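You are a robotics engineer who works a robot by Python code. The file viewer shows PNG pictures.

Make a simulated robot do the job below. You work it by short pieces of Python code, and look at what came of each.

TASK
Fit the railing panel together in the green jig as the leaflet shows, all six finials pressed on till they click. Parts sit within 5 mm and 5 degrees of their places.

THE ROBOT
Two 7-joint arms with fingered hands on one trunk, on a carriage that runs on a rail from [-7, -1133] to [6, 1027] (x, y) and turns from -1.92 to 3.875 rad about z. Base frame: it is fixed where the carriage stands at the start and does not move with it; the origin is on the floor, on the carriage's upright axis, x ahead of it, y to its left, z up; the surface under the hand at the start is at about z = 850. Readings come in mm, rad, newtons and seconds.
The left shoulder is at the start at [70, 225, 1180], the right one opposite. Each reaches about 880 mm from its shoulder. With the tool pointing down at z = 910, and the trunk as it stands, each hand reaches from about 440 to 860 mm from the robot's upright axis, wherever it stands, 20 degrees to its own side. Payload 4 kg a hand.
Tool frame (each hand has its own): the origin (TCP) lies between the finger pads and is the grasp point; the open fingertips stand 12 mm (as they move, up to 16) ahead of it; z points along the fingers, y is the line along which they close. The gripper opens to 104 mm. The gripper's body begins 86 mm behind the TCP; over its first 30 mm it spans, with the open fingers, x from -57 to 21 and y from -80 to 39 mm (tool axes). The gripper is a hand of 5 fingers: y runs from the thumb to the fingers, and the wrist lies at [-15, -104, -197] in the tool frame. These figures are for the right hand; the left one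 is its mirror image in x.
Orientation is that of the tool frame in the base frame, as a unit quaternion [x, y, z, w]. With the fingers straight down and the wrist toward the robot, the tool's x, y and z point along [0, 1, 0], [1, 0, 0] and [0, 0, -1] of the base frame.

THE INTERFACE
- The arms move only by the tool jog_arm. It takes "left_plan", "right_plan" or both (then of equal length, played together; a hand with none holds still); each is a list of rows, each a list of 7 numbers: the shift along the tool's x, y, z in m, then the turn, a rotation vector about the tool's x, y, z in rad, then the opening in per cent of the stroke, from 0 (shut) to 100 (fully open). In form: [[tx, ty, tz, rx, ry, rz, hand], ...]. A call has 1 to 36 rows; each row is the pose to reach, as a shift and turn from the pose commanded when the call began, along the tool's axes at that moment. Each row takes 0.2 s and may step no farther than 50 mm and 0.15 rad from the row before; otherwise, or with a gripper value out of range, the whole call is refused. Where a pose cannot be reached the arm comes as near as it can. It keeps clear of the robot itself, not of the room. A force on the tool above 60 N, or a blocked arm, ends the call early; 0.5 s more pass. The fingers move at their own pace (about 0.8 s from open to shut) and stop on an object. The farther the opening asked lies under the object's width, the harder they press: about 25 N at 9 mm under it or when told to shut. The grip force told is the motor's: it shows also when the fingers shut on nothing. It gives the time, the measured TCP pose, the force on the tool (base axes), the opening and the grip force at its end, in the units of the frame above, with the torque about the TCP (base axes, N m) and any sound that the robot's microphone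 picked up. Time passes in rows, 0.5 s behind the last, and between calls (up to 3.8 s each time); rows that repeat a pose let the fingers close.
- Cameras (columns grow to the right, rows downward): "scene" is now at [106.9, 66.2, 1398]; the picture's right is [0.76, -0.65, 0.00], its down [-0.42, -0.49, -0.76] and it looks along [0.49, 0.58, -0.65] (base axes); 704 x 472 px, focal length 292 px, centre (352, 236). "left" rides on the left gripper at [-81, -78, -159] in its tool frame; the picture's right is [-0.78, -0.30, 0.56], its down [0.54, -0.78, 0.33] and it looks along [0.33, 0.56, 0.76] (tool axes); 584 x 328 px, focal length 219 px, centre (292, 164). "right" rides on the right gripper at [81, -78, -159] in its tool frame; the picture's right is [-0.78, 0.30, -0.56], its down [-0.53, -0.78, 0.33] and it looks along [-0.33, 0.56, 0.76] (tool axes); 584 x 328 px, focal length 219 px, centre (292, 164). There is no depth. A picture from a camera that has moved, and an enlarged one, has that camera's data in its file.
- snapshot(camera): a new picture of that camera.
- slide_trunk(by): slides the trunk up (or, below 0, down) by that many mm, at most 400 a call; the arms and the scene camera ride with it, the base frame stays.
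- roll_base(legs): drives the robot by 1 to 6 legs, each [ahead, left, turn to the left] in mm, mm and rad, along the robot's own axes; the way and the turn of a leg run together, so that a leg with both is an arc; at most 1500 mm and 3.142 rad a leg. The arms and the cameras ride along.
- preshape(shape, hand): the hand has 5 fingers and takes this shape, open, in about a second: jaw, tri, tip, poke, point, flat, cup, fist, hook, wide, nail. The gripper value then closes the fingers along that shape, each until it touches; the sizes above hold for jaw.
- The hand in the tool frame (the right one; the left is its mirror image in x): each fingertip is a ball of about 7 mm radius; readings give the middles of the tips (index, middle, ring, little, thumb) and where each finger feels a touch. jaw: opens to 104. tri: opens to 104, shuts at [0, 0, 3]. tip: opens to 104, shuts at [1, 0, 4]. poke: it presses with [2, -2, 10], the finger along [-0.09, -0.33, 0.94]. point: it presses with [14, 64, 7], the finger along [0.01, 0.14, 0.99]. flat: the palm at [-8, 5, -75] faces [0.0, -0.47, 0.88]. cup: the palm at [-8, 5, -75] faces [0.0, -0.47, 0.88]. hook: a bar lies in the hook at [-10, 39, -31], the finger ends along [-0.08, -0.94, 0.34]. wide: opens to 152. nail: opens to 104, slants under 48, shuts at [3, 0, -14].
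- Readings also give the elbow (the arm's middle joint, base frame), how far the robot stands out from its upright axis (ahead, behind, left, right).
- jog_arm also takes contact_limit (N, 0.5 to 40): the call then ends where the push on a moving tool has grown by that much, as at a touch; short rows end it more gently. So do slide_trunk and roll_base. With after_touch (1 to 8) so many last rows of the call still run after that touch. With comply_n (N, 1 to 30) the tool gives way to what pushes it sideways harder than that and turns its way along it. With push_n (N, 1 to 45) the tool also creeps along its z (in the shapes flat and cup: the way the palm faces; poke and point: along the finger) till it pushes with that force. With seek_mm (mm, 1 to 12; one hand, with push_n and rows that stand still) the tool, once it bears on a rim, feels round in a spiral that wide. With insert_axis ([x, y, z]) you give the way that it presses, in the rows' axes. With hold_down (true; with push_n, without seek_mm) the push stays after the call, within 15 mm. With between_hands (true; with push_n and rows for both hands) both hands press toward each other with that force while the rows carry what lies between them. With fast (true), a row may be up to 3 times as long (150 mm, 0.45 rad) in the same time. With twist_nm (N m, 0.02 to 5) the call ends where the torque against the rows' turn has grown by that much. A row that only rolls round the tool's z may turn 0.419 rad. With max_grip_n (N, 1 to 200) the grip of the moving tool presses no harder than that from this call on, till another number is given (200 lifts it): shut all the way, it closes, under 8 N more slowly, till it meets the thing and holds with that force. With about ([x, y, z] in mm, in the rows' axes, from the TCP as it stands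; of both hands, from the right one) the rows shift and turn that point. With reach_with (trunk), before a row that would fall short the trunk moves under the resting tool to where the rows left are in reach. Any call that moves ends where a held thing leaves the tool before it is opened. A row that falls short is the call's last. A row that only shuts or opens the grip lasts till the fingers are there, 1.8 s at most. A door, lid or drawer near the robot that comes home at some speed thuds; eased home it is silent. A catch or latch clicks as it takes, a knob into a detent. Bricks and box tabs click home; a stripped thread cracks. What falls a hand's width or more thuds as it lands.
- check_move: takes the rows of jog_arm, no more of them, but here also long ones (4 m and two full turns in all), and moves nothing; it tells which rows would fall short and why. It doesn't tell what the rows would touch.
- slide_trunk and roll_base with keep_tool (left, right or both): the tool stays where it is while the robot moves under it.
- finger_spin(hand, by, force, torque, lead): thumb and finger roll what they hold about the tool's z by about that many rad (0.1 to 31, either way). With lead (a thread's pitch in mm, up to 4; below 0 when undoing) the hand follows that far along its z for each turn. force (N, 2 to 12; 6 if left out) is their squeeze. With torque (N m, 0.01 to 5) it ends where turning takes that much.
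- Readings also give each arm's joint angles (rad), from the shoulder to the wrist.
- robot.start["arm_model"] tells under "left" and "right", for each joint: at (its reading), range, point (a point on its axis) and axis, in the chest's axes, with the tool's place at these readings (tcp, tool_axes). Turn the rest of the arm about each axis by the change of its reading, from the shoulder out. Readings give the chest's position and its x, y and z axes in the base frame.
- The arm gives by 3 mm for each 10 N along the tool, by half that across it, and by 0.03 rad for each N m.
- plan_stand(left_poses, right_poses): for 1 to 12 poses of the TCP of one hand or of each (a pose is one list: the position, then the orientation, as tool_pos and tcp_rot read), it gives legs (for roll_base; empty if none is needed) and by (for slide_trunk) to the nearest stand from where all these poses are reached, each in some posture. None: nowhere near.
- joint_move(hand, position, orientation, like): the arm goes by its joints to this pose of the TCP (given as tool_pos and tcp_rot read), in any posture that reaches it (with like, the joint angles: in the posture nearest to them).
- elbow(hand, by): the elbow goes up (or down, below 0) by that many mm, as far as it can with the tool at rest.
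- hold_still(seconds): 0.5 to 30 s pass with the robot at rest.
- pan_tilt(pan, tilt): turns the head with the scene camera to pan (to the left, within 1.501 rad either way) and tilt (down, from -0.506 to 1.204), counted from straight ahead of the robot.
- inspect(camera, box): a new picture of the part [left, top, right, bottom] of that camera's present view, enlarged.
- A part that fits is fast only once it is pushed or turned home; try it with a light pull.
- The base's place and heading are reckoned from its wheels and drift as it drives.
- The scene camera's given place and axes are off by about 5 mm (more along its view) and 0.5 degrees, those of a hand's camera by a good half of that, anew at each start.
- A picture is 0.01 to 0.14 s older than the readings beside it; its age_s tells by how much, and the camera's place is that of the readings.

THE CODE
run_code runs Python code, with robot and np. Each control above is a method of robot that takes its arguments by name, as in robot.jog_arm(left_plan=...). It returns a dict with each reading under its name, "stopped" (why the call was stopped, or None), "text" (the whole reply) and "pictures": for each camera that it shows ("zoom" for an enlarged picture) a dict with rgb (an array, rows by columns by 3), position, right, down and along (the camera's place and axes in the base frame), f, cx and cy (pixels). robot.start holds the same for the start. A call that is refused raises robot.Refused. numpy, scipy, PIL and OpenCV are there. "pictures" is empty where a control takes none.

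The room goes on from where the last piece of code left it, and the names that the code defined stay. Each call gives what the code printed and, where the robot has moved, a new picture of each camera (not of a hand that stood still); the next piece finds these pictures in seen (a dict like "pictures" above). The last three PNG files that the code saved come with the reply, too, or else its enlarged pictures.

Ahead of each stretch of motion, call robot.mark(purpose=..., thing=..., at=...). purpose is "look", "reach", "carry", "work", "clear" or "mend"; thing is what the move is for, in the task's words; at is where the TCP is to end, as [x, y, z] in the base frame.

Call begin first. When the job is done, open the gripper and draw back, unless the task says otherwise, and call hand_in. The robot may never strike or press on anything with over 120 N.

Request:
begin()

```text
The code runs in /workdir/runs/start0.
time_s: 0.0
left_tool_pos: [432.0, 452.2, 1153.1]
left_tcp_rot: [0.707, 0.707, 0.0, 0.0]
left_contact_force: [0.0, -1.2, 0.1]
left_wrist_torque: [-0.01, -0.02, 0.02]
left_grip_width: 103.7
left_grasp_force: 0.1
left_shape: jaw
left_fingertips: [[-5.6, 58.2, 2.6], [11.6, 58.9, 3.9], [28.3, 60.6, -0.6], [43.8, 56.5, -19.4], [0.3, -59.0, 1.5]]
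left_joint angles: [0.124, 1.471, 0.527, 1.993, 1.494, -1.609, 0.372]
left_elbow: [91.2, 562.3, 1162.0]
right_tool_pos: [513.6, 89.7, 1090.7]
right_tcp_rot: [0.707, 0.707, 0.0, 0.0]
right_contact_force: [0.8, 1.1, 0.7]
right_wrist_torque: [0.01, 0.01, -0.03]
right_grip_width: 103.7
right_grasp_force: 0.0
right_shape: jaw
right_fingertips: [[6.2, 58.0, 3.0], [-11.1, 59.6, 3.6], [-26.9, 58.8, -0.1], [-43.1, 57.1, -19.2], [0.0, -58.8, 1.6]]
right_joint angles: [1.663, 0.096, -1.344, 1.705, 1.035, -1.784, 1.485]
right_elbow: [405.4, -240.4, 1215.6]
trunk travel left (down, up): [-675.0, 265.0]
robot x, y, heading: [0.1, -0.5, -0.001]
stands out: [589.0, 228.0, 1248.0, 1354.0]
chest position: [0.5, -0.1, 1180.8]
chest axes: [[1.0, 0.0, 0.0], [0.0, 1.0, 0.0], [0.0, 0.0, 1.0]]
head pan, tilt: [0.86, 0.71]
at 0 s; pictures: scene, right, left
```

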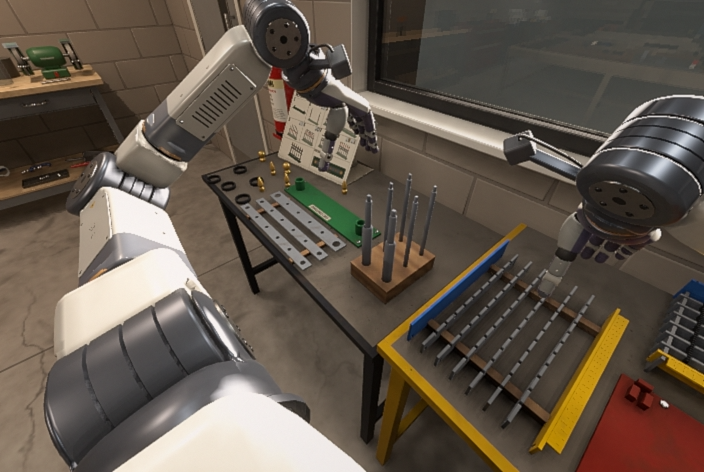

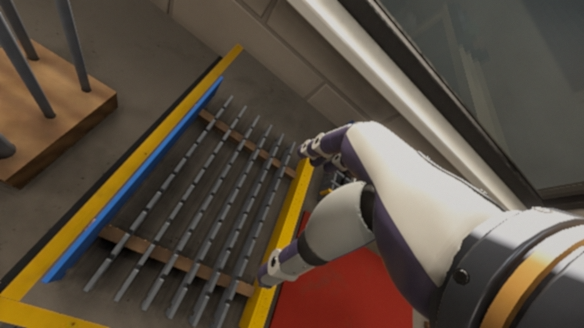

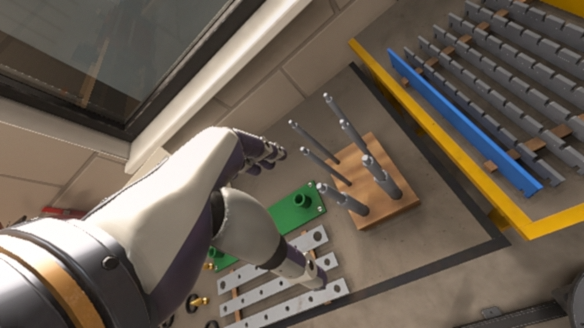

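```python
import numpy as np
from PIL import Image
print(robot.start.keys())
print(robot.start['arm_model'])
for k,p in robot.start['pictures'].items():
    print(k,{a:b for a,b in p.items() if a!='rgb'})
r=robot.inspect(camera='scene',box=[265,85,385,195])
r=robot.inspect(camera='scene',box=[195,140,375,280])
r=robot.inspect(camera='scene',box=[330,160,460,310])
```

```text
dict_keys(['stopped', 'text', 'time_s', 'left_tool_pos', 'left_tcp_rot', 'left_contact_force', 'left_wrist_torque', 'left_grip_width', 'left_grasp_force', 'left_shape', 'left_fingertips', 'left_joint angles', 'left_elbow', 'right_tool_pos', 'right_tcp_rot', 'right_contact_force', 'right_wrist_torque', 'right_grip_width', 'right_grasp_force', 'right_shape', 'right_fingertips', 'right_joint angles', 'right_elbow', 'trunk travel left (down, up)', 'robot x, y, heading', 'stands out', 'chest position', 'chest axes', 'head pan, tilt', 'pictures', 'arm_model'])
{'left': {'at': [0.12322, 1.47149, 0.52796, 1.99386, 1.49365, -1.60902, 0.37141], 'range': [[-1.15192, 2.96706], [-0.40143, 2.56563], [-2.56563, 2.56563], [0.03491, 2.51327], [-2.86234, 2.86234], [-2.00713, 2.00713], [-3.00197, 3.00197]], 'point': [[70.0, 155.0, 0.0], [70.0, 225.0, 0.0], [71.2, 326.5, -10.0], [90.0, 564.3, -21.4], [170.6, 545.7, 42.3], [327.4, 466.7, 170.8], [360.5, 466.7, 126.9]], 'axis': [[0.0, -1.0, 0.0], [0.9924, 0.0, 0.1229], [-0.0122, -0.9951, 0.0984], [0.6056, -0.0857, -0.7912], [-0.7206, 0.3629, -0.5908], [-0.2901, -0.9317, -0.2185], [-0.6018, 0.0, 0.7986]], 'slides': [False, False, False, False, False, False, False], 'tcp': [431.8, 451.7, -26.4], 'tool_axes': [[0.0003, 1.0, 0.0002], [1.0, -0.0003, 0.0], [0.0, 0.0002, -1.0]]}, 'right': {'at': [1.66382, 0.09652, -1.34321, 1.70519, 1.0355, -1.78373, 1.48597], 'range': [[-1.15192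, 2.96706], [-0.40143, 2.56563], [-2.56563, 2.56563], [0.03491, 2.51327], [-2.86234, 2.86234], [-2.00713, 2.00713], [-3.00197, 3.00197]], 'point': [[70.0, -155.0, 0.0], [70.0, -225.0, 0.0], [171.1, -234.8, 9.4], [408.4, -238.3, 36.1], [422.0, -137.9, 61.0], [408.7, 74.0, 108.7], [441.8, 74.0, 64.7]], 'axis': [[0.0, -1.0, 0.0], [0.093, 0.0, -0.9957], [0.991, -0.0963, 0.0926], [-0.1122, -0.2246, 0.968], [-0.0611, 0.9738, 0.2189], [0.7958, -0.0848, 0.5996], [0.6017, 0.0002, -0.7987]], 'slides': [False, False, False, False, False, False, False], 'tcp': [513.1, 89.0, -88.6], 'tool_axes': [[0.0, 1.0, 0.0003], [1.0, 0.0, -0.0001], [-0.0001, 0.0003, -1.0]]}}
scene {'position': array([ 106.9,   66.2, 1398. ]), 'right': array([ 0.7582, -0.6521,  0.    ]), 'down': array([-0.4249, -0.494 , -0.7586]), 'along': array([ 0.4946,  0.5751, -0.6516]), 'f': 292.3, 'cx': 352.0, 'cy': 236.0, 'age_s': 0.018}
right {'position': array([ 435. ,  170.3, 1250.8]), 'right': array([ 0.2968, -0.7758,  0.5568]), 'down': array([-0.7764, -0.5355, -0.3324]), 'along': array([ 0.556 , -0.3337, -0.7613]), 'f': 219.3, 'cx': 292.0, 'cy': 164.0, 'age_s': 0.047}
left {'position': array([ 354.6,  372. , 1312. ]), 'right': array([-0.298 , -0.7751, -0.5571]), 'down': array([-0.7762,  0.5365, -0.3312]), 'along': array([ 0.5556,  0.3338, -0.7615]), 'f': 219.3, 'cx': 292.0, 'cy': 164.0, 'age_s': 0.038}
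at 0 s; pictures: 002_zoom.png, 003_zoom.png, 004_zoom.png
```

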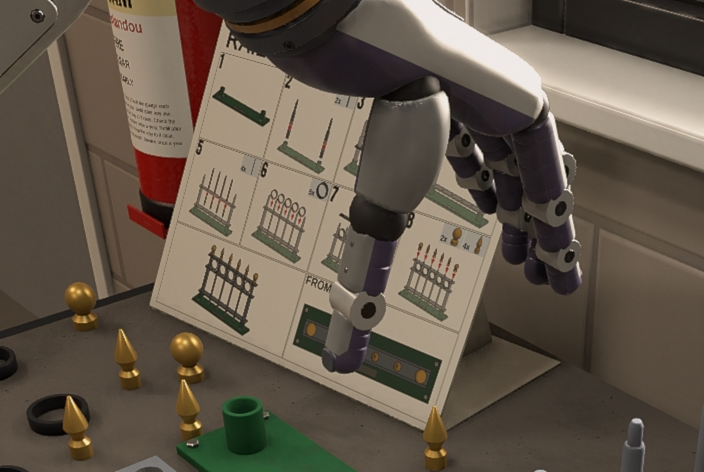

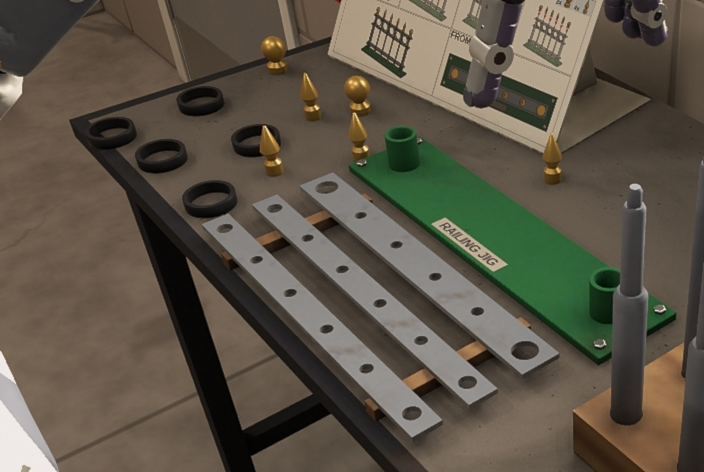

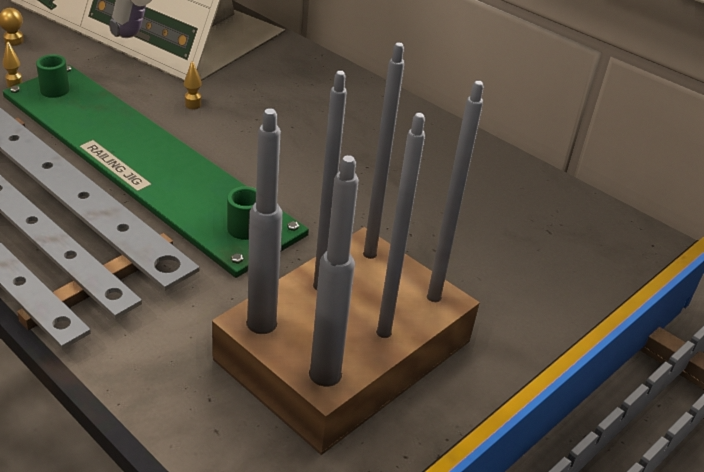

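```python
r=robot.inspect(camera='scene',box=[280,90,345,135])
r=robot.inspect(camera='scene',box=[275,125,360,185])
r=robot.inspect(camera='left',box=[170,130,430,328])
```

```text
at 0 s; pictures: 005_zoom.png, 006_zoom.png, 007_zoom.png
```

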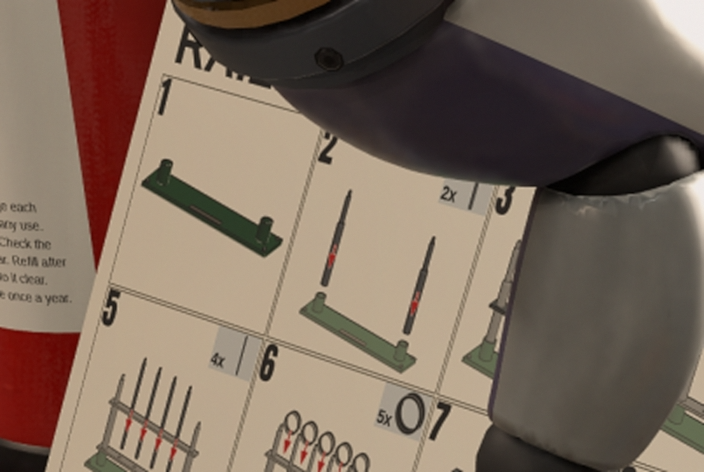

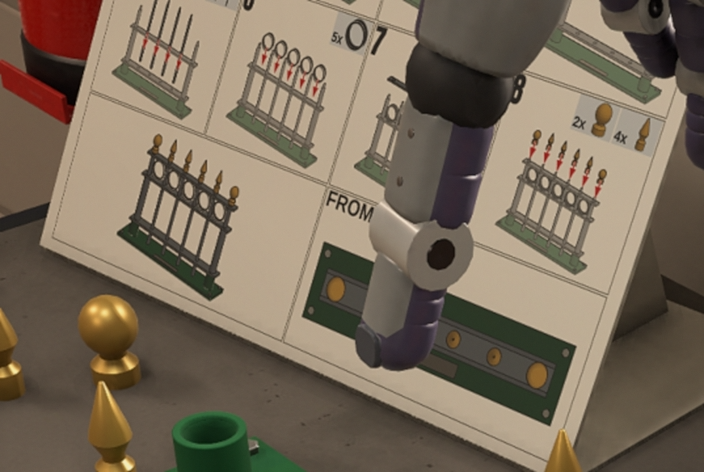

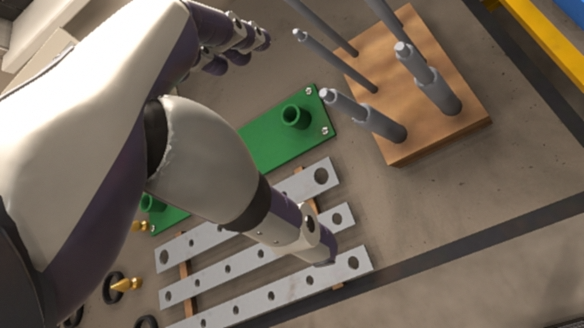

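```python
import numpy as np, cv2, pickle, os
from PIL import Image, ImageDraw
from scipy.spatial.transform import Rotation as R
np.set_printoptions(precision=1,suppress=True,linewidth=160)
def ray(p,u,v):
    d=np.array(p['along'])+np.array(p['right'])*(u-p['cx'])/p['f']+np.array(p['down'])*(v-p['cy'])/p['f']
    return np.array(p['position'],float),d/np.linalg.norm(d)
def onz(p,u,v,z):
    o,d=ray(p,u,v); return o+d*(z-o[2])/d[2]
def proj(p,X):
    d=np.array(X,float)-np.array(p['position']); z=d@np.array(p['along'])
    return np.stack([p['cx']+p['f']*(d@np.array(p['right']))/z,p['cy']+p['f']*(d@np.array(p['down']))/z],-1)
def tri(*obs):
    A=np.zeros((3,3));b=np.zeros(3);rs=[]
    for p,u,v in obs:
        o,d=ray(p,u,v);M=np.eye(3)-np.outer(d,d);A+=M;b+=M@o;rs.append((o,M))
    X=np.linalg.solve(A,b)
    return X,[round(float(np.linalg.norm(M@(X-o))),1) for o,M in rs]
def zoom(cam,box):
    r=robot.inspect(camera=cam,box=[int(b) for b in box]); return r['pictures']['zoom']
Z={}
Z['s0_parts']=zoom('scene',[195,140,375,280])
Z['s0_stand']=zoom('scene',[330,160,460,310])
Z['l0']=zoom('left',[170,130,430,328])
for k in Z: print(k,Z[k]['rgb'].shape,{a:b for a,b in Z[k].items() if a!='rgb'})
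p=Z['s0_parts']
for n,(u,v) in dict(jigL=(402,160),jigR=(606,312),r1a=(326,187),r1b=(525,350),r2a=(274,208),r2b=(467,382),r3a=(225,228),r3b=(412,413),corner=(72,121),ring1=(112,132),ring2=(161,155),ring3=(200,100),ring4=(256,139),ring5=(210,198)).items():
    print(n,onz(p,u,v,855))
```

```text
s0_parts (472, 704, 3) {'position': array([ 106.9,   66.2, 1398. ]), 'right': array([ 0.8, -0.7,  0. ]), 'down': array([-0.4, -0.5, -0.8]), 'along': array([ 0.5,  0.6, -0.7]), 'f': 985.3, 'cx': 577.9, 'cy': 323.7, 'age_s': 0.018}
s0_stand (472, 704, 3) {'position': array([ 106.9,   66.2, 1398. ]), 'right': array([ 0.8, -0.7,  0. ]), 'down': array([-0.4, -0.5, -0.8]), 'along': array([ 0.5,  0.6, -0.7]), 'f': 919.6, 'cx': 216.7, 'cy': 239.1, 'age_s': 0.018}
l0 (328, 584, 3) {'position': array([ 354.6,  372. , 1312. ]), 'right': array([-0.3, -0.8, -0.6]), 'down': array([-0.8,  0.5, -0.3]), 'along': array([ 0.6,  0.3, -0.8]), 'f': 363.2, 'cx': 278.7, 'cy': 56.3, 'age_s': 0.038}
jigL [551.  865.5 855. ]
jigR [547.4 541.4 855. ]
r1a [464.4 871.6 855. ]
r1b [464.6 548.6 855. ]
r2a [406.8 871.5 855. ]
r2b [406.4 549.  855. ]
r3a [355.2 871.1 855. ]
r3b [354.5 548.7 855. ]
corner [ 318.1 1174.6  855. ]
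ring1 [ 342.6 1121.5  855. ]
ring2 [ 363.5 1040.   855. ]
ring3 [ 447. 1128.  855.]
ring4 [ 455. 1005.  855.]
ring5 [366.9 929.  855. ]
at 0 s; pictures: 008_zoom.png, 009_zoom.png, 010_zoom.png
```

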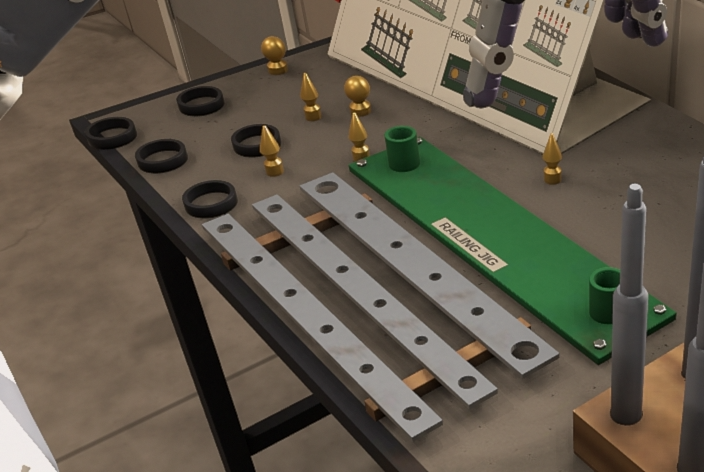

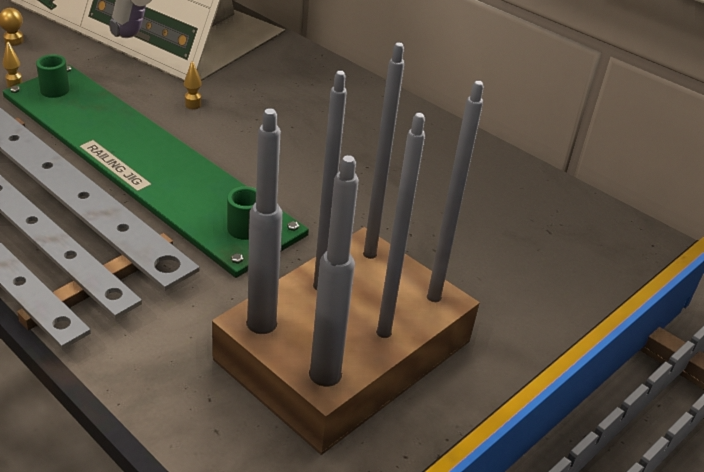

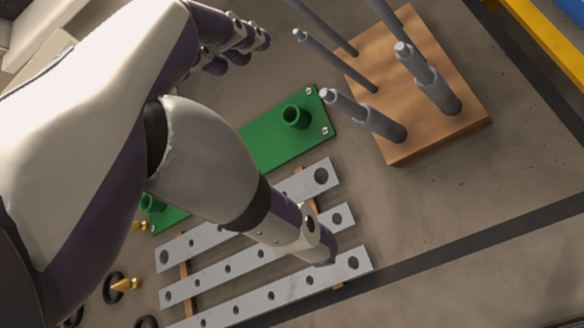

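```python
np.set_printoptions(precision=2,suppress=True,linewidth=160)
def mosaic(cam,box,scale=6):
    # stitch sharp enlarged tiles into one big picture
    base=robot.snapshot(camera=cam)['pictures'][cam]
    H,W=base['rgb'].shape[:2]
    tw,th=int(np.ceil(W/scale)),int(np.ceil(H/scale))
    l,t,r_,b=box
    out=np.zeros((int((b-t)*scale),int((r_-l)*scale),3),np.uint8)
    P=dict(base);P['f']=base['f']*scale;P['cx']=(base['cx']-l)*scale;P['cy']=(base['cy']-t)*scale
    for y in range(t,b,th-4):
        for x in range(l,r_,tw-4):
            x0=max(0,min(x-2,W-tw));y0=max(0,min(y-2,H-th))
            z=zoom(cam,[x0,y0,x0+tw,y0+th])
            s=P['f']/z['f']
            # continuous coords (pixel centre = index+0.5)
            M=np.array([[s,0,P['cx']-s*z['cx']+0.5*s-0.5],[0,s,P['cy']-s*z['cy']+0.5*s-0.5]])
            w=cv2.warpAffine(z['rgb'],M,(out.shape[1],out.shape[0]),flags=cv2.INTER_CUBIC)
            m=cv2.warpAffine(np.ones(z['rgb'].shape[:2],np.uint8),M,(out.shape[1],out.shape[0]),flags=cv2.INTER_NEAREST)
            m=cv2.erode(m,np.ones((5,5),np.uint8))>0
            out[m]=w[m]
    P['rgb']=out
    return P
def save(p,name,box=None,s=1):
    im=Image.fromarray(p['rgb'] if isinstance(p,dict) else p)
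    if box is not None: im=im.crop(box)
    if s!=1: im=im.resize((int(im.width*s),int(im.height*s)),Image.LANCZOS)
    im.save(name)
S0=mosaic('scene',[195,140,450,310])
L0=mosaic('left',[180,60,440,328])
save(S0,'s0.png');save(L0,'l0.png')
print(tri((Z['s0_stand'],270,112),(Z['l0'],325,94)))
print(tri((Z['s0_stand'],348,158),(Z['l0'],402,47)))
print(tri((Z['s0_stand'],340,73),(Z['l0'],297,33)))
print(tri((Z['s0_parts'],525,350),(Z['l0'],321,176)))
print(tri((Z['s0_parts'],326,187),(Z['l0'],164,257)))
```

```text
(array([ 492.78,  461.03, 1042.41]), [2.6, 2.6])
(array([ 493.27,  386.78, 1042.08]), [3.0, 3.0])
(array([ 562.42,  460.69, 1046.33]), [3.5, 3.5])
(array([502.28, 602.67, 795.72]), [1.9, 1.9])
(array([502.73, 958.37, 796.71]), [0.2, 0.2])
at 0 s; pictures: s0.png, l0.png
```

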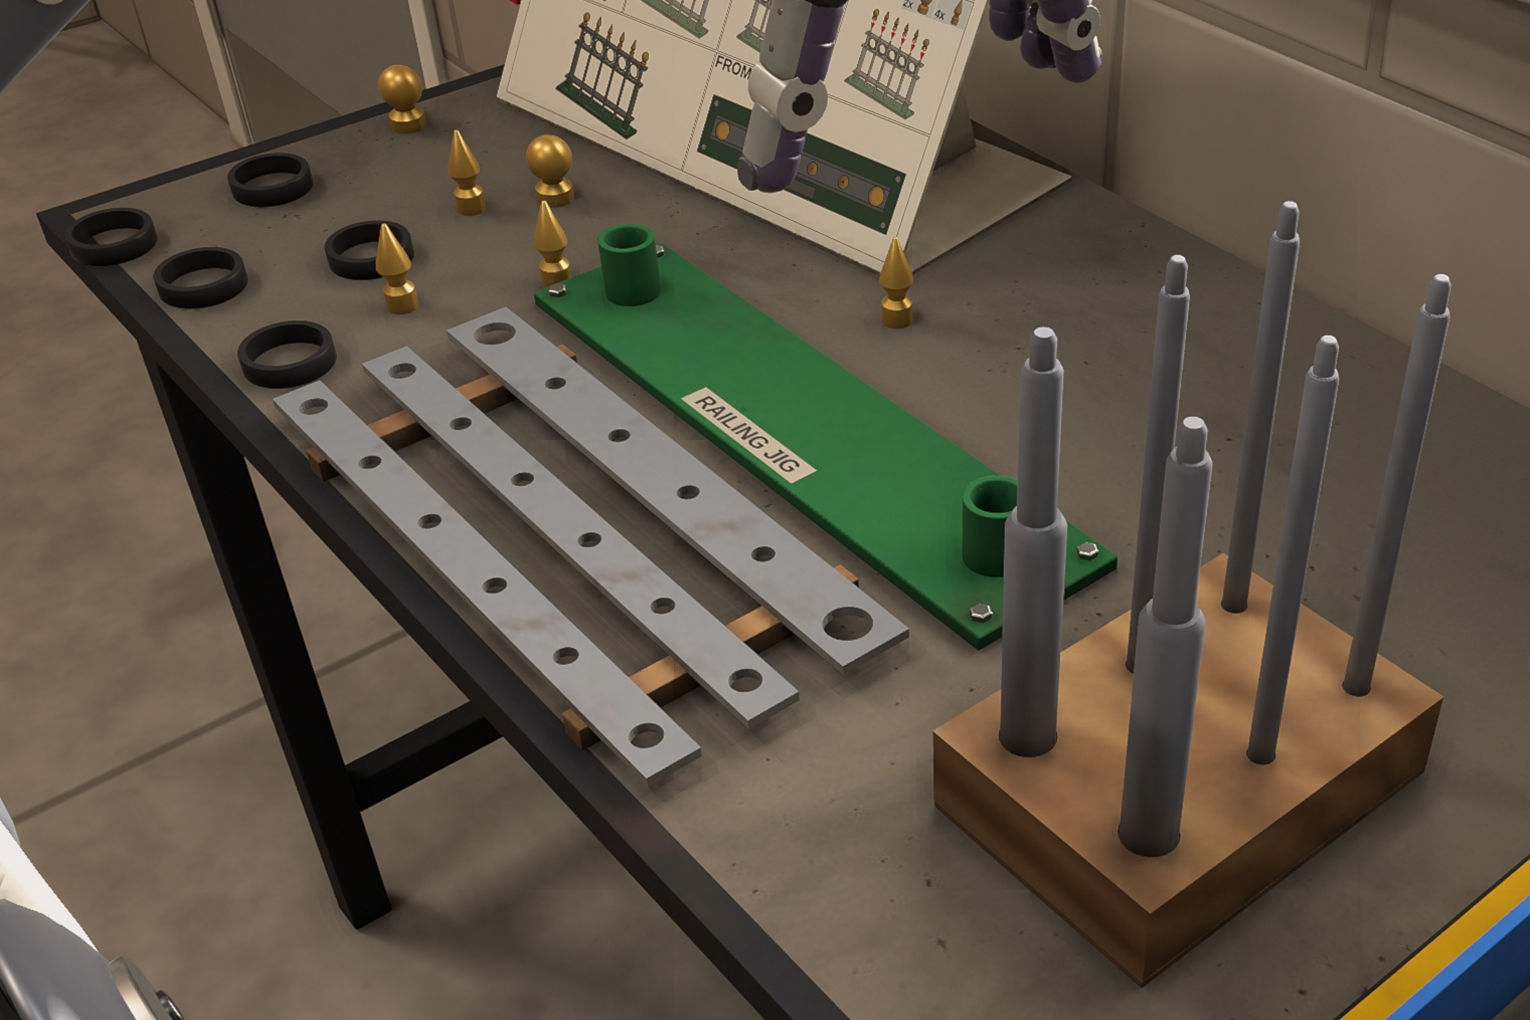

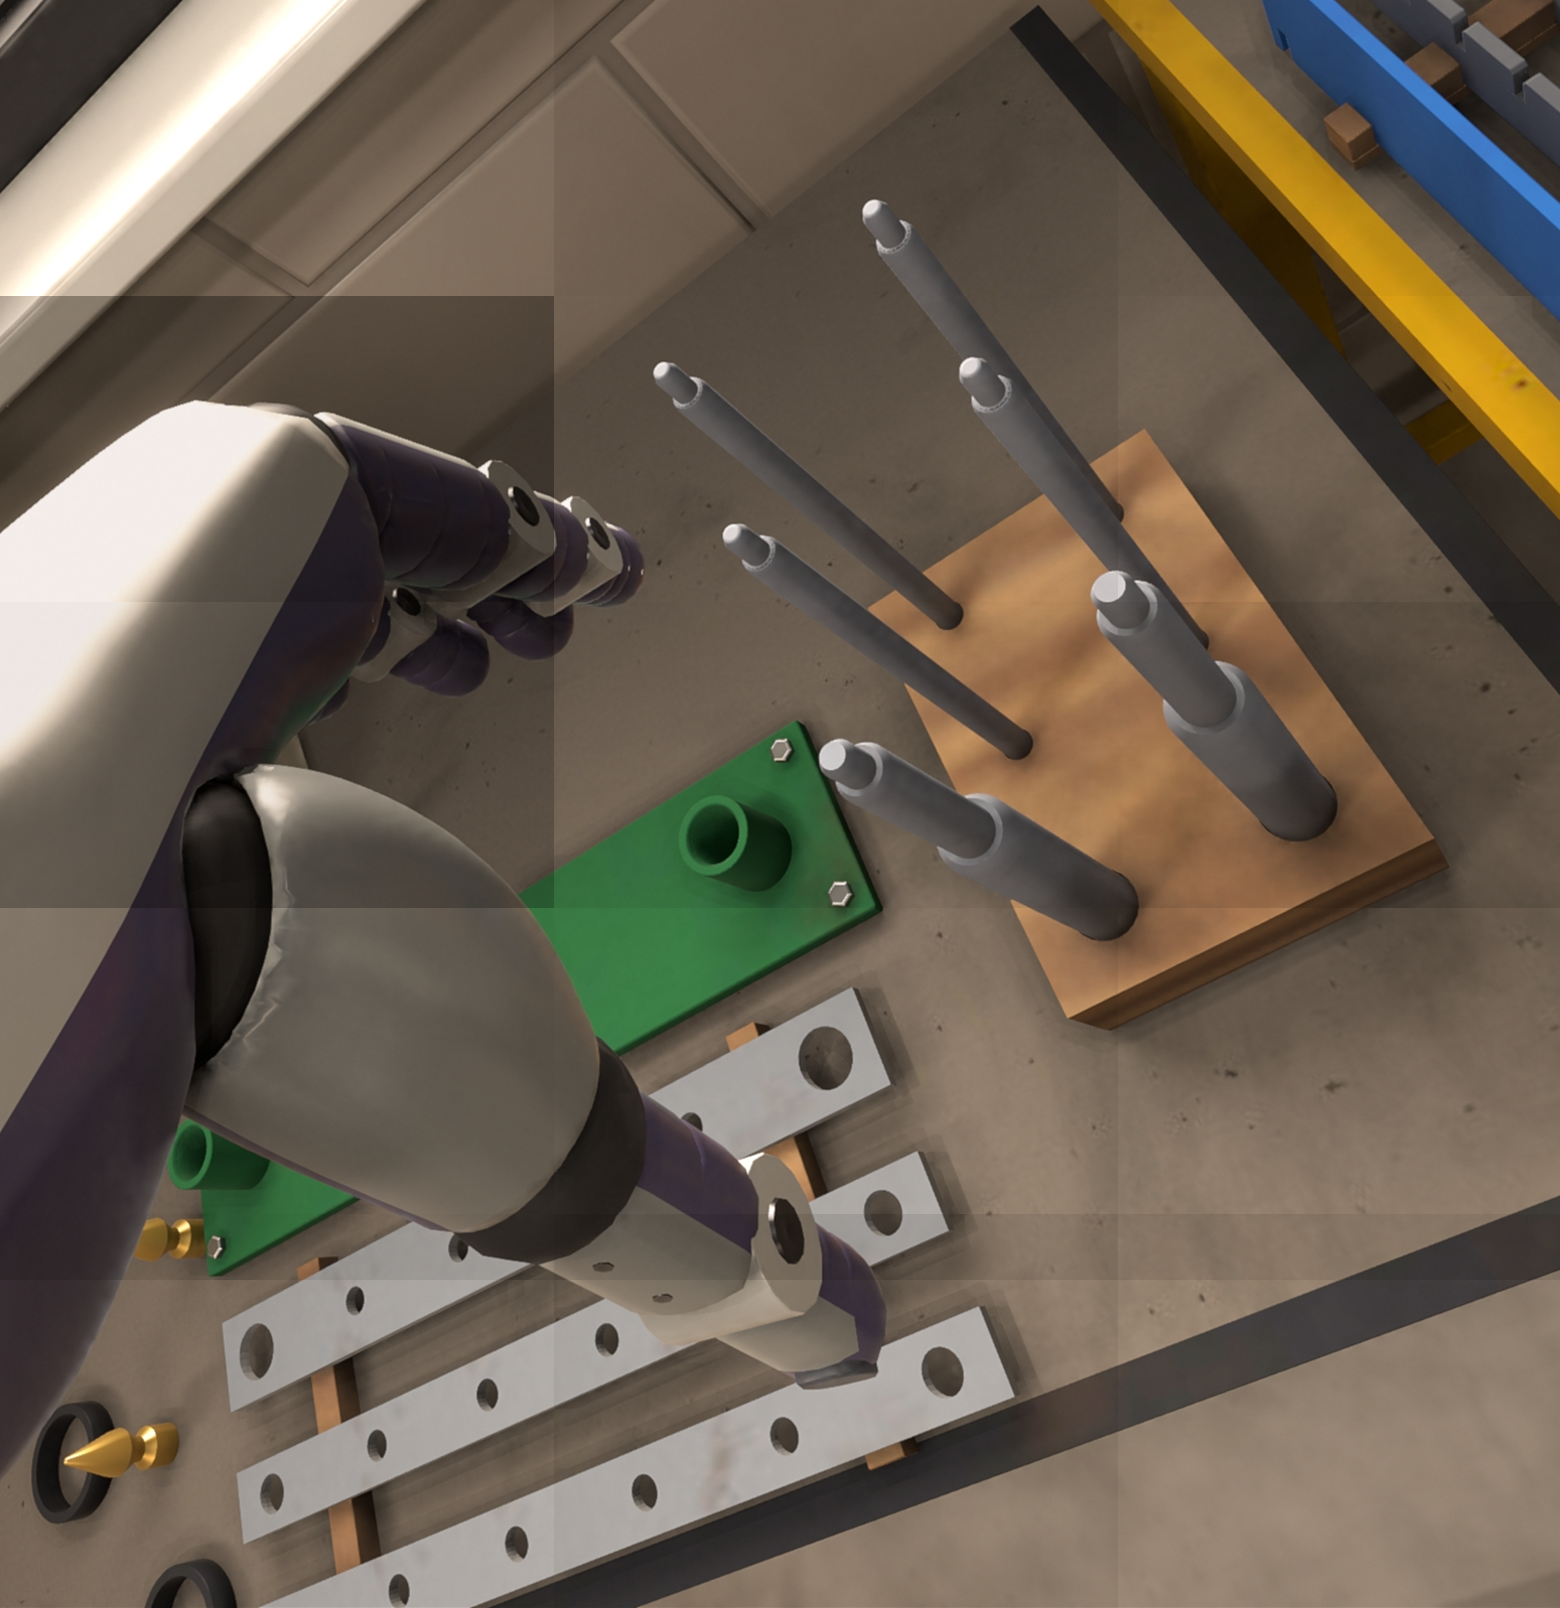

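```python
from scipy.optimize import least_squares
AM=robot.start['arm_model']
def fk(hand,q,full=False):
    m=AM[hand];Rm=np.eye(3);t=np.zeros(3);pts=[]
    for i in range(7):
        a=np.array(m['axis'][i],float);a/=np.linalg.norm(a);p=np.array(m['point'][i],float)
        pts.append(Rm@p+t)
        Ri=R.from_rotvec(a*(q[i]-m['at'][i])).as_matrix()
        t=Rm@(p-Ri@p)+t;Rm=Rm@Ri
    P=Rm@np.array(m['tcp'])+t;RR=Rm@np.array(m['tool_axes']).T
    return (P,RR,np.array(pts)) if full else (P,RR)
def ik(hand,P,RR,chest,q0,w=0.02):
    m=AM[hand];lo,hi=np.array(m['range']).T
    q0=np.clip(q0,lo+0.021,hi-0.021)
    def f(q):
        p,r=fk(hand,q)
        return np.r_[(p+chest-P)/100,R.from_matrix(RR.T@r).as_rotvec()*2,w*(q-q0)]
    s=least_squares(f,q0,bounds=(lo+0.02,hi-0.02))
    e=f(s.x);return s.x,np.linalg.norm(e[:3])*100,np.linalg.norm(e[3:6])/2
RD=np.array([[0,1,0],[1,0,0],[0,0,-1.]]).T
def ori(yaw=0,pitch=0,roll=0):
    # tool down, pitched forward (fingers toward +x) by pitch, then yawed about z (deg)
    return R.from_euler('z',yaw,degrees=True).as_matrix()@R.from_euler('x',roll,degrees=True).as_matrix()@R.from_euler('y',-pitch,degrees=True).as_matrix()@RD
print(ori(0,90))
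ch=np.array([0,780,1280.])
qr=np.array(AM['right']['at']);ql=np.array(AM['left']['at'])
for P in [(493,461,1030),(493,387,1030),(635,387,1030),(605,603,1100),(605,958,1100),(605,887,1250),(605,674,1250),(502,780,795),(383,780,795),(605,780,1060),(605,780,830)]:
    q,e,a=ik('right',np.array(P),ori(),ch,qr);print('R',P,q,round(e,1),round(a,3),fk('right',q,True)[2][3]+ch)
for P in [(370,1250,790),(500,1250,790),(400,1040,790),(620,1290,800),(720,800,800),(605,603,1070),(605,958,1070)]:
    q,e,a=ik('left',np.array(P),ori(),ch,ql);print('L',P,q,round(e,1),round(a,3),fk('left',q,True)[2][3]+ch)
for P in [(605,640,1010),(605,780,1010),(605,922,1010)]:
    q,e,a=ik('left',np.array(P),ori(0,90),ch,ql);print('Lh',P,q,round(e,1),round(a,3),fk('left',q,True)[2][3]+ch)
```

```text
[[ 0.  0.  1.]
 [ 1.  0.  0.]
 [ 0.  1. -0.]]
R (493, 461, 1030) [ 1.39  1.36 -1.55  2.18  0.92 -1.06  0.99] 0.0 0.0 [ 158.    226.38 1263.93]
R (493, 387, 1030) [ 1.41  1.51 -1.57  2.07  1.06 -0.91  0.75] 0.0 0.0 [ 111.72  217.06 1273.04]
R (635, 387, 1030) [ 1.33  1.12 -1.4   1.56  1.16 -0.95  0.54] 0.0 0.0 [ 231.66  257.37 1244.25]
R (605, 603, 1100) [ 1.47  0.8  -1.39  1.84  0.97 -1.36  1.06] 0.0 0.0 [ 320.75  325.59 1257.78]
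R (605, 958, 1100) [ 1.55 -0.19 -1.49  1.12  0.89 -1.47  1.32] 0.0 0.0 [ 399.94  639.36 1275.77]
R (605, 887, 1250) [ 1.76 -0.02 -1.31  1.24  1.05 -1.66  1.18] 0.0 0.0 [ 402.13  582.77 1350.11]
R (605, 674, 1250) [ 1.69  0.54 -1.23  1.67  1.13 -1.66  1.03] 0.0 0.0 [ 367.84  395.32 1322.29]
R (502, 780, 795) [ 1.06  0.31 -1.84  1.62  0.34 -1.24  1.72] 0.0 0.0 [ 354.79  471.18 1113.07]
R (383, 780, 795) [ 1.    0.31 -1.98  1.92  0.21 -1.49  1.95] 0.0 0.0 [ 343.38  468.74 1096.11]
R (605, 780, 1060) [ 1.46  0.33 -1.5   1.64  0.84 -1.45  1.33] 0.0 0.0 [ 395.84  462.28 1244.95]
R (605, 780, 830) [ 1.14  0.24 -1.73  1.34  0.52 -1.08  1.48] 0.0 0.0 [ 373.17  492.46 1137.98]
L (370, 1250, 790) [-0.57  0.76  0.28  1.82  0.83 -0.72 -0.04] 0.0 0.0 [ -44.63 1243.11 1065.19]
L (500, 1250, 790) [-0.04  0.8  -0.06  1.51  0.81 -0.8  -0.01] 0.0 0.0 [  80.08 1248.34 1041.96]
L (400, 1040, 790) [-0.3   0.57 -0.23  2.07  0.14 -1.02  0.52] 0.0 0.0 [   2.06 1183.58  998.09]
L (620, 1290, 800) [ 0.49  0.67 -0.18  0.94  0.89 -0.83 -0.35] 0.1 0.0 [ 213.17 1212.95 1051.44]
L (720, 800, 800) [ 0.86 -0.13 -0.66  0.59  0.04 -0.84  0.64] 0.1 0.0 [ 333.77  948.88 1072.02]
L (605, 603, 1070) [ 1.1  -0.34 -0.91  1.13  0.16 -1.66  0.96] 0.0 0.0 [ 356.48  878.   1146.66]
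L (605, 958, 1070) [ 0.82  0.47 -0.55  1.84  0.49 -1.72  0.61] 0.0 0.0 [ 306.71 1148.9  1081.91]
Lh (605, 640, 1010) [ 0.32 -0.38 -0.64  0.89  0.56  1.1  -0.84] 0.1 0.001 [182.26 867.35 989.43]
Lh (605, 780, 1010) [ 0.12 -0.15 -0.46  1.32  0.44  0.85 -0.67] 0.1 0.001 [127.81 945.18 949.76]
Lh (605, 922, 1010) [ 0.05  0.11 -0.33  1.51  0.5   0.76 -0.48] 0.0 0.0 [ 105.05 1036.23  942.69]
at 0 s; pictures: none, as the robot has not moved
```

```python
robot.mark(purpose='reach',thing='first post',at=[493,461,1030])
r=robot.slide_trunk(by=100);print(r['stopped'])
r=robot.roll_base(legs=[[0,780,0]]);print(r['stopped'])
r=robot.pan_tilt(pan=0.0,tilt=0.95);print(r['text'])
ST=r
```

```text
None
None
time_s: 8.2
left_tool_pos: [437.6, 1238.2, 1253.2]
left_tcp_rot: [0.708, 0.706, 0.0, 0.0]
left_contact_force: [0.1, -0.7, 0.2]
left_wrist_torque: [0.03, 0.03, -0.01]
left_grip_width: 103.7
left_grasp_force: 0.0
left_shape: jaw
left_fingertips: [[-5.6, 58.2, 2.6], [11.6, 58.9, 3.9], [28.3, 60.6, -0.6], [43.8, 56.5, -19.4], [0.3, -59.0, 1.5]]
left_joint angles: [0.106, 1.468, 0.541, 1.997, 1.491, -1.607, 0.372]
left_elbow: [94.6, 1352.4, 1257.9]
right_tool_pos: [518.8, 874.6, 1190.6]
right_tcp_rot: [0.708, 0.706, 0.0, 0.0]
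right_contact_force: [0.1, 0.9, -0.3]
right_wrist_torque: [-0.03, 0.01, -0.02]
right_grip_width: 103.7
right_grasp_force: 0.0
right_shape: jaw
right_fingertips: [[6.2, 58.0, 3.0], [-11.1, 59.6, 3.6], [-26.9, 58.8, -0.1], [-43.1, 57.1, -19.2], [0.0, -58.8, 1.6]]
right_joint angles: [1.66, 0.098, -1.344, 1.707, 1.031, -1.784, 1.487]
right_elbow: [415.7, 546.4, 1317.0]
trunk travel left (down, up): [-777.0, 163.0]
robot x, y, heading: [3.5, 789.5, -0.005]
stands out: [589.0, 228.0, 630.0, 2141.0]
chest position: [5.4, 786.8, 1280.5]
chest axes: [[1.0, -0.0014, 0.0], [0.0014, 1.0, 0.0], [0.0, 0.0, 1.0]]
head pan, tilt: [-0.002, 0.949]
at 8 s; pictures: scene, right, left
```

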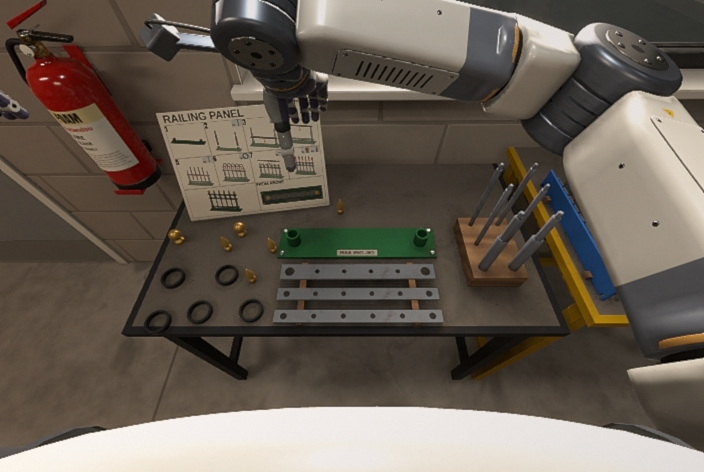

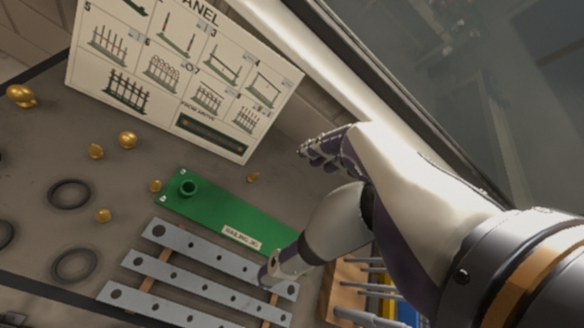

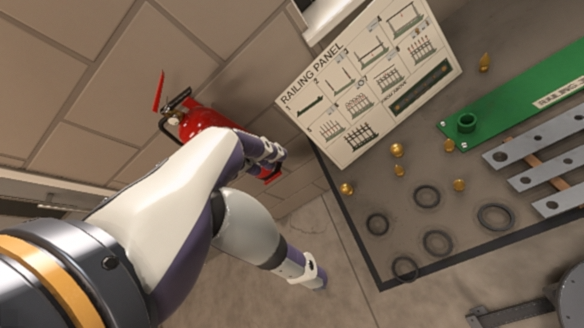

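```python
S1=mosaic('scene',[120,150,580,345])
R1=mosaic('right',[0,0,390,328])
L1=mosaic('left',[270,0,584,290])
save(R1,'leaf.png',box=[380,0,1860,1020])
save(S1,'s1a.png',box=[0,0,1400,1170])
save(S1,'s1b.png',box=[1360,0,2760,1170])
```

```text
at 8 s; pictures: leaf.png, s1a.png, s1b.png
```

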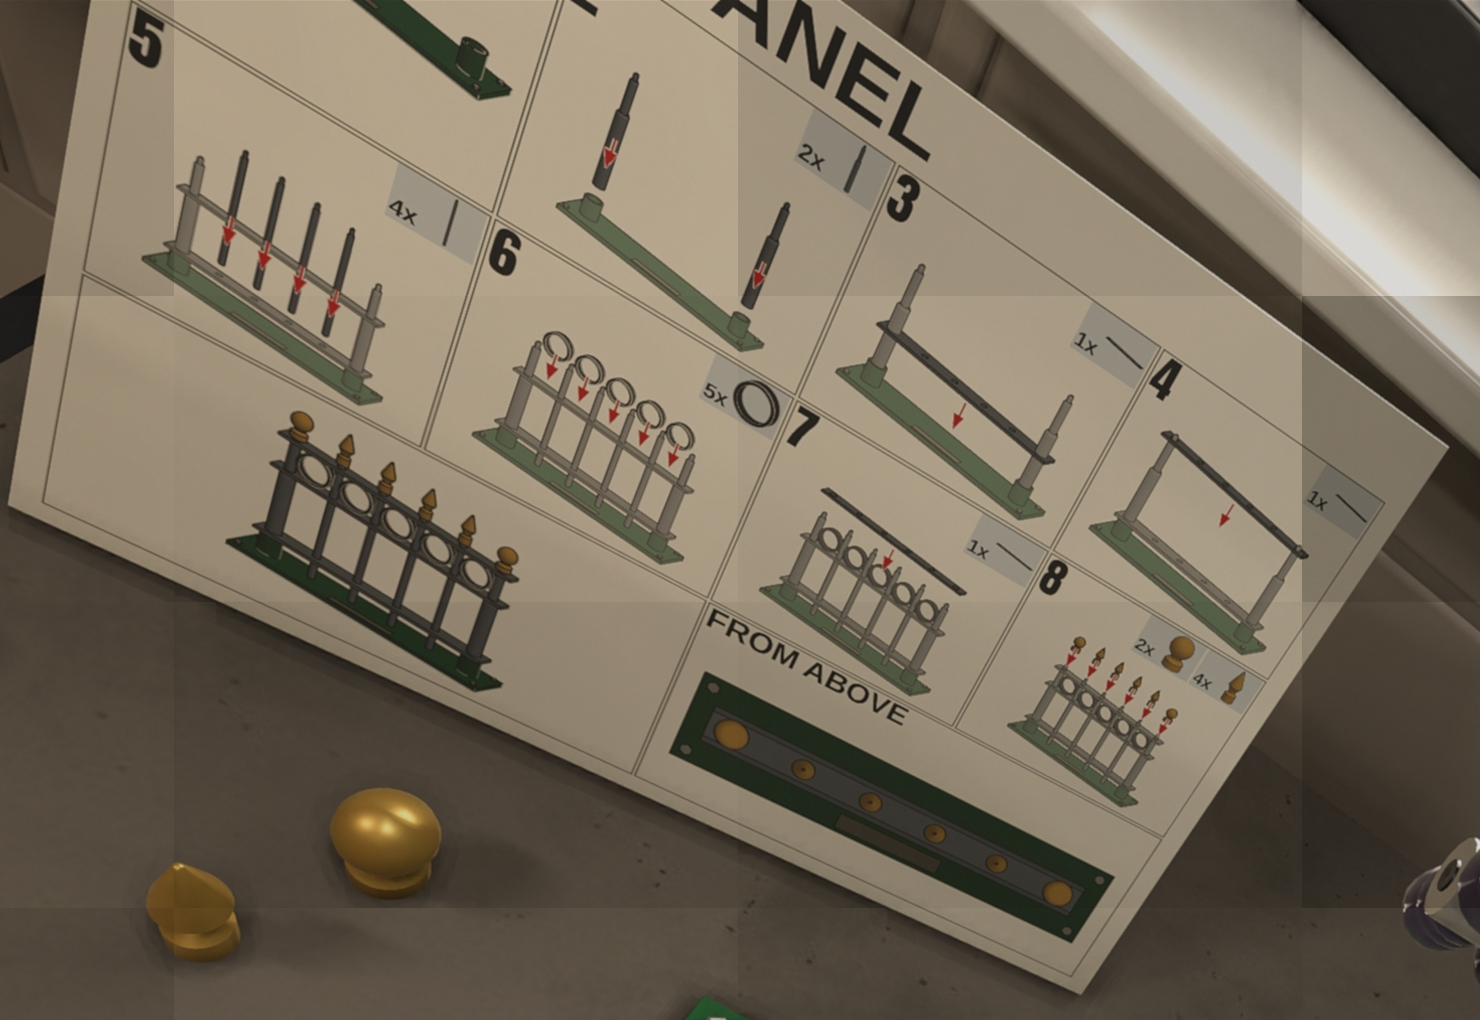

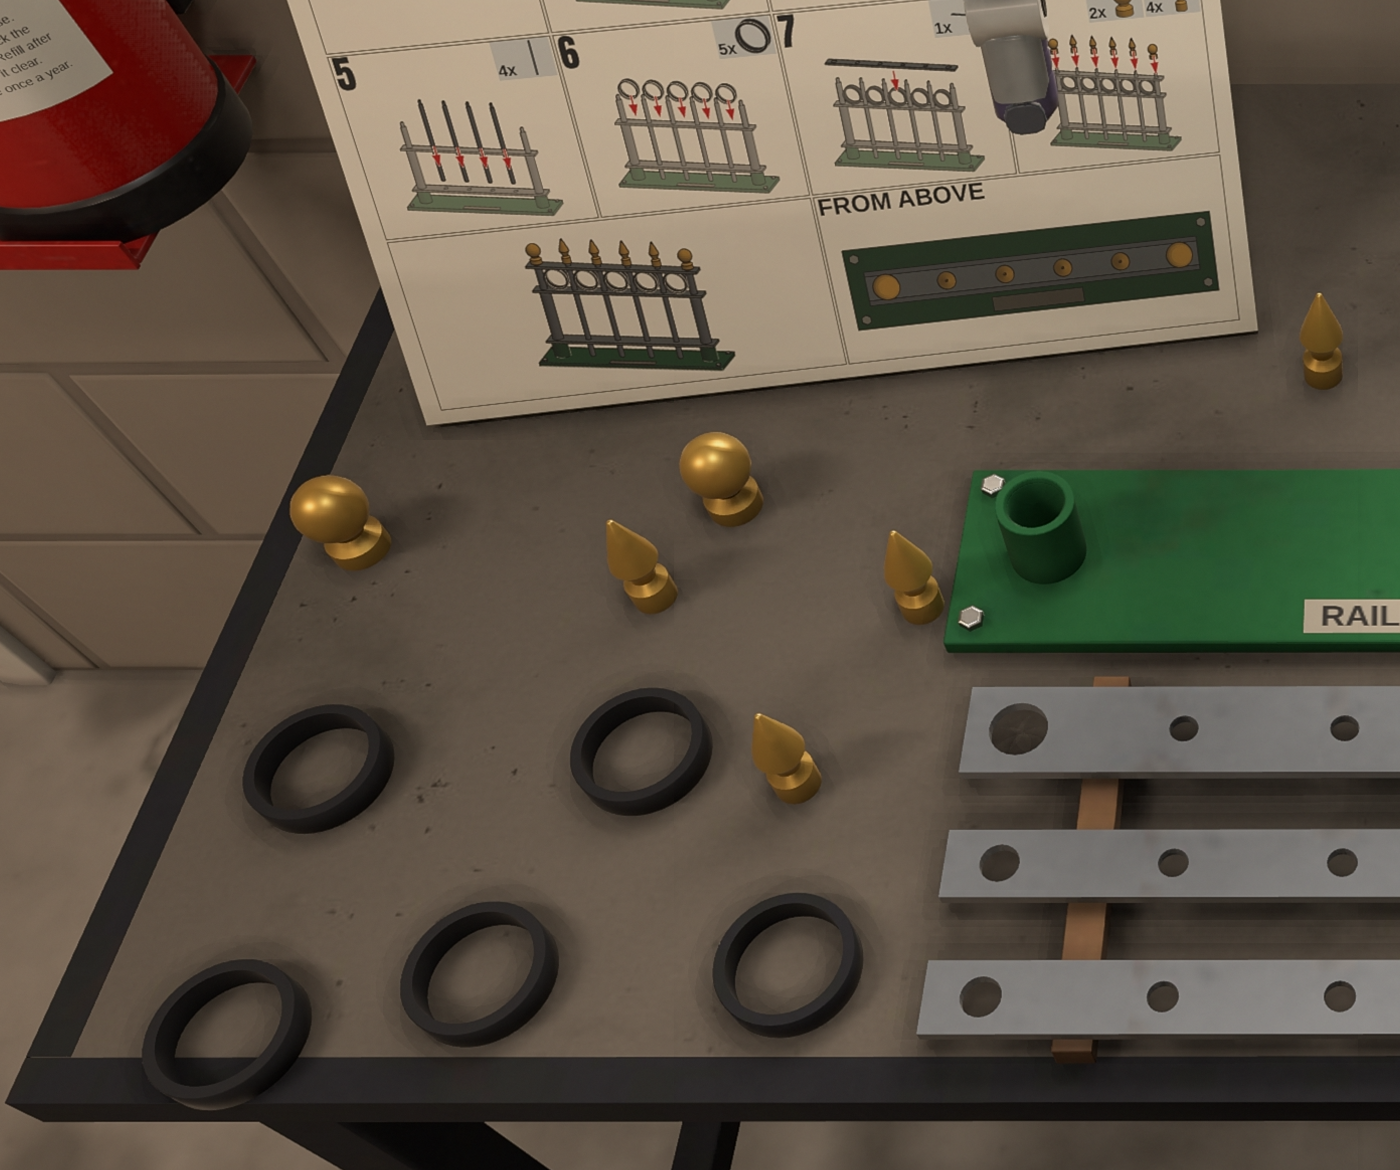

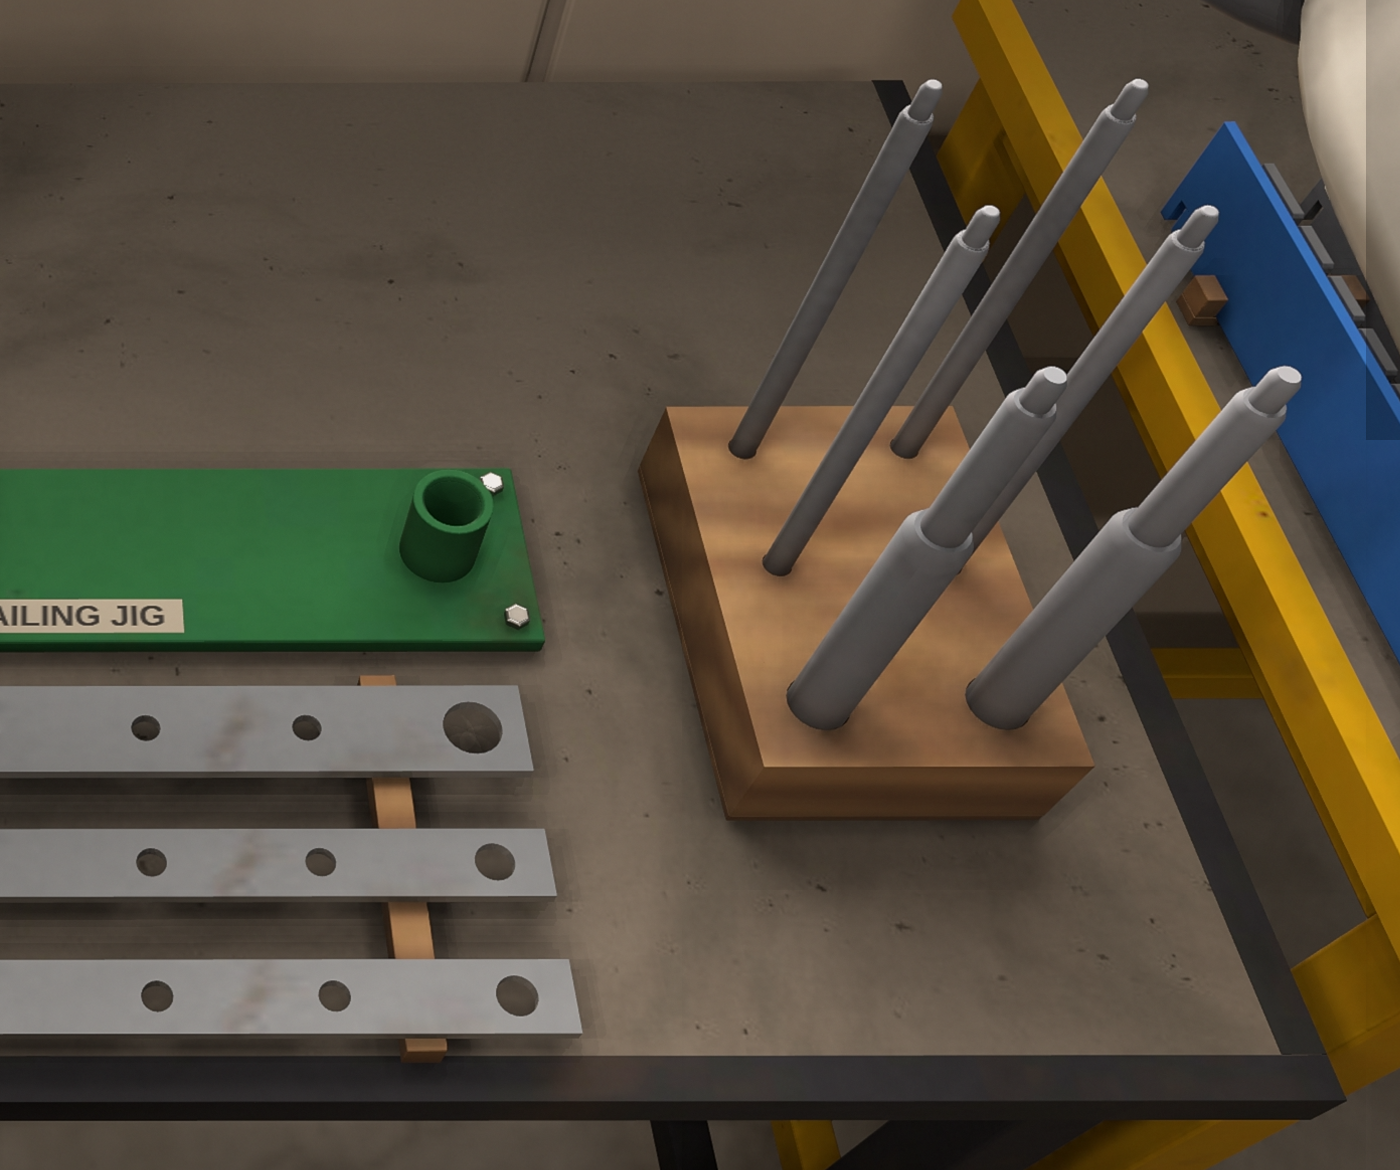

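```python
save(R1,'r1.png',box=[0,480,1900,1968])
save(L1,'l1.png',box=[300,200,1884,1740])
for k,p in dict(S0=S0,L0=L0,S1=S1,R1=R1,L1=L1).items(): print(k,p['rgb'].shape,p['position'],p['f'],p['cx'],p['cy'],[np.round(p[a],5).tolist() for a in ('right','down','along')])
```

```text
S0 (1020, 1530, 3) [ 106.9   66.2 1398. ] 1753.8000000000002 942.0 576.0 [[0.7582, -0.6521, 0.0], [-0.4249, -0.494, -0.7586], [0.4946, 0.5751, -0.6516]]
L0 (1608, 1560, 3) [ 354.6  372.  1312. ] 1315.8000000000002 672.0 624.0 [[-0.298, -0.7751, -0.5571], [-0.7762, 0.5365, -0.3312], [0.5556, 0.3338, -0.7615]]
S1 (1170, 2760, 3) [ 129.5  786.9 1480.1] 1753.8000000000002 1392.0 516.0 [[-0.0027, -1.0, 0.0], [-0.8127, 0.0022, -0.5827], [0.5827, -0.0016, -0.8127]]
R1 (1968, 2340, 3) [ 440.   956.2 1352.1] 1315.8000000000002 1752.0 984.0 [[0.2941, -0.7761, 0.5578], [-0.7776, -0.5337, -0.3326], [0.5558, -0.3359, -0.7605]]
L1 (1740, 1884, 3) [ 360.9 1158.8 1412.1] 1315.8000000000002 132.0 984.0 [[-0.2976, -0.7761, -0.5559], [-0.7757, 0.536, -0.3331], [0.5565, 0.3321, -0.7616]]
at 8 s; pictures: r1.png, l1.png
```

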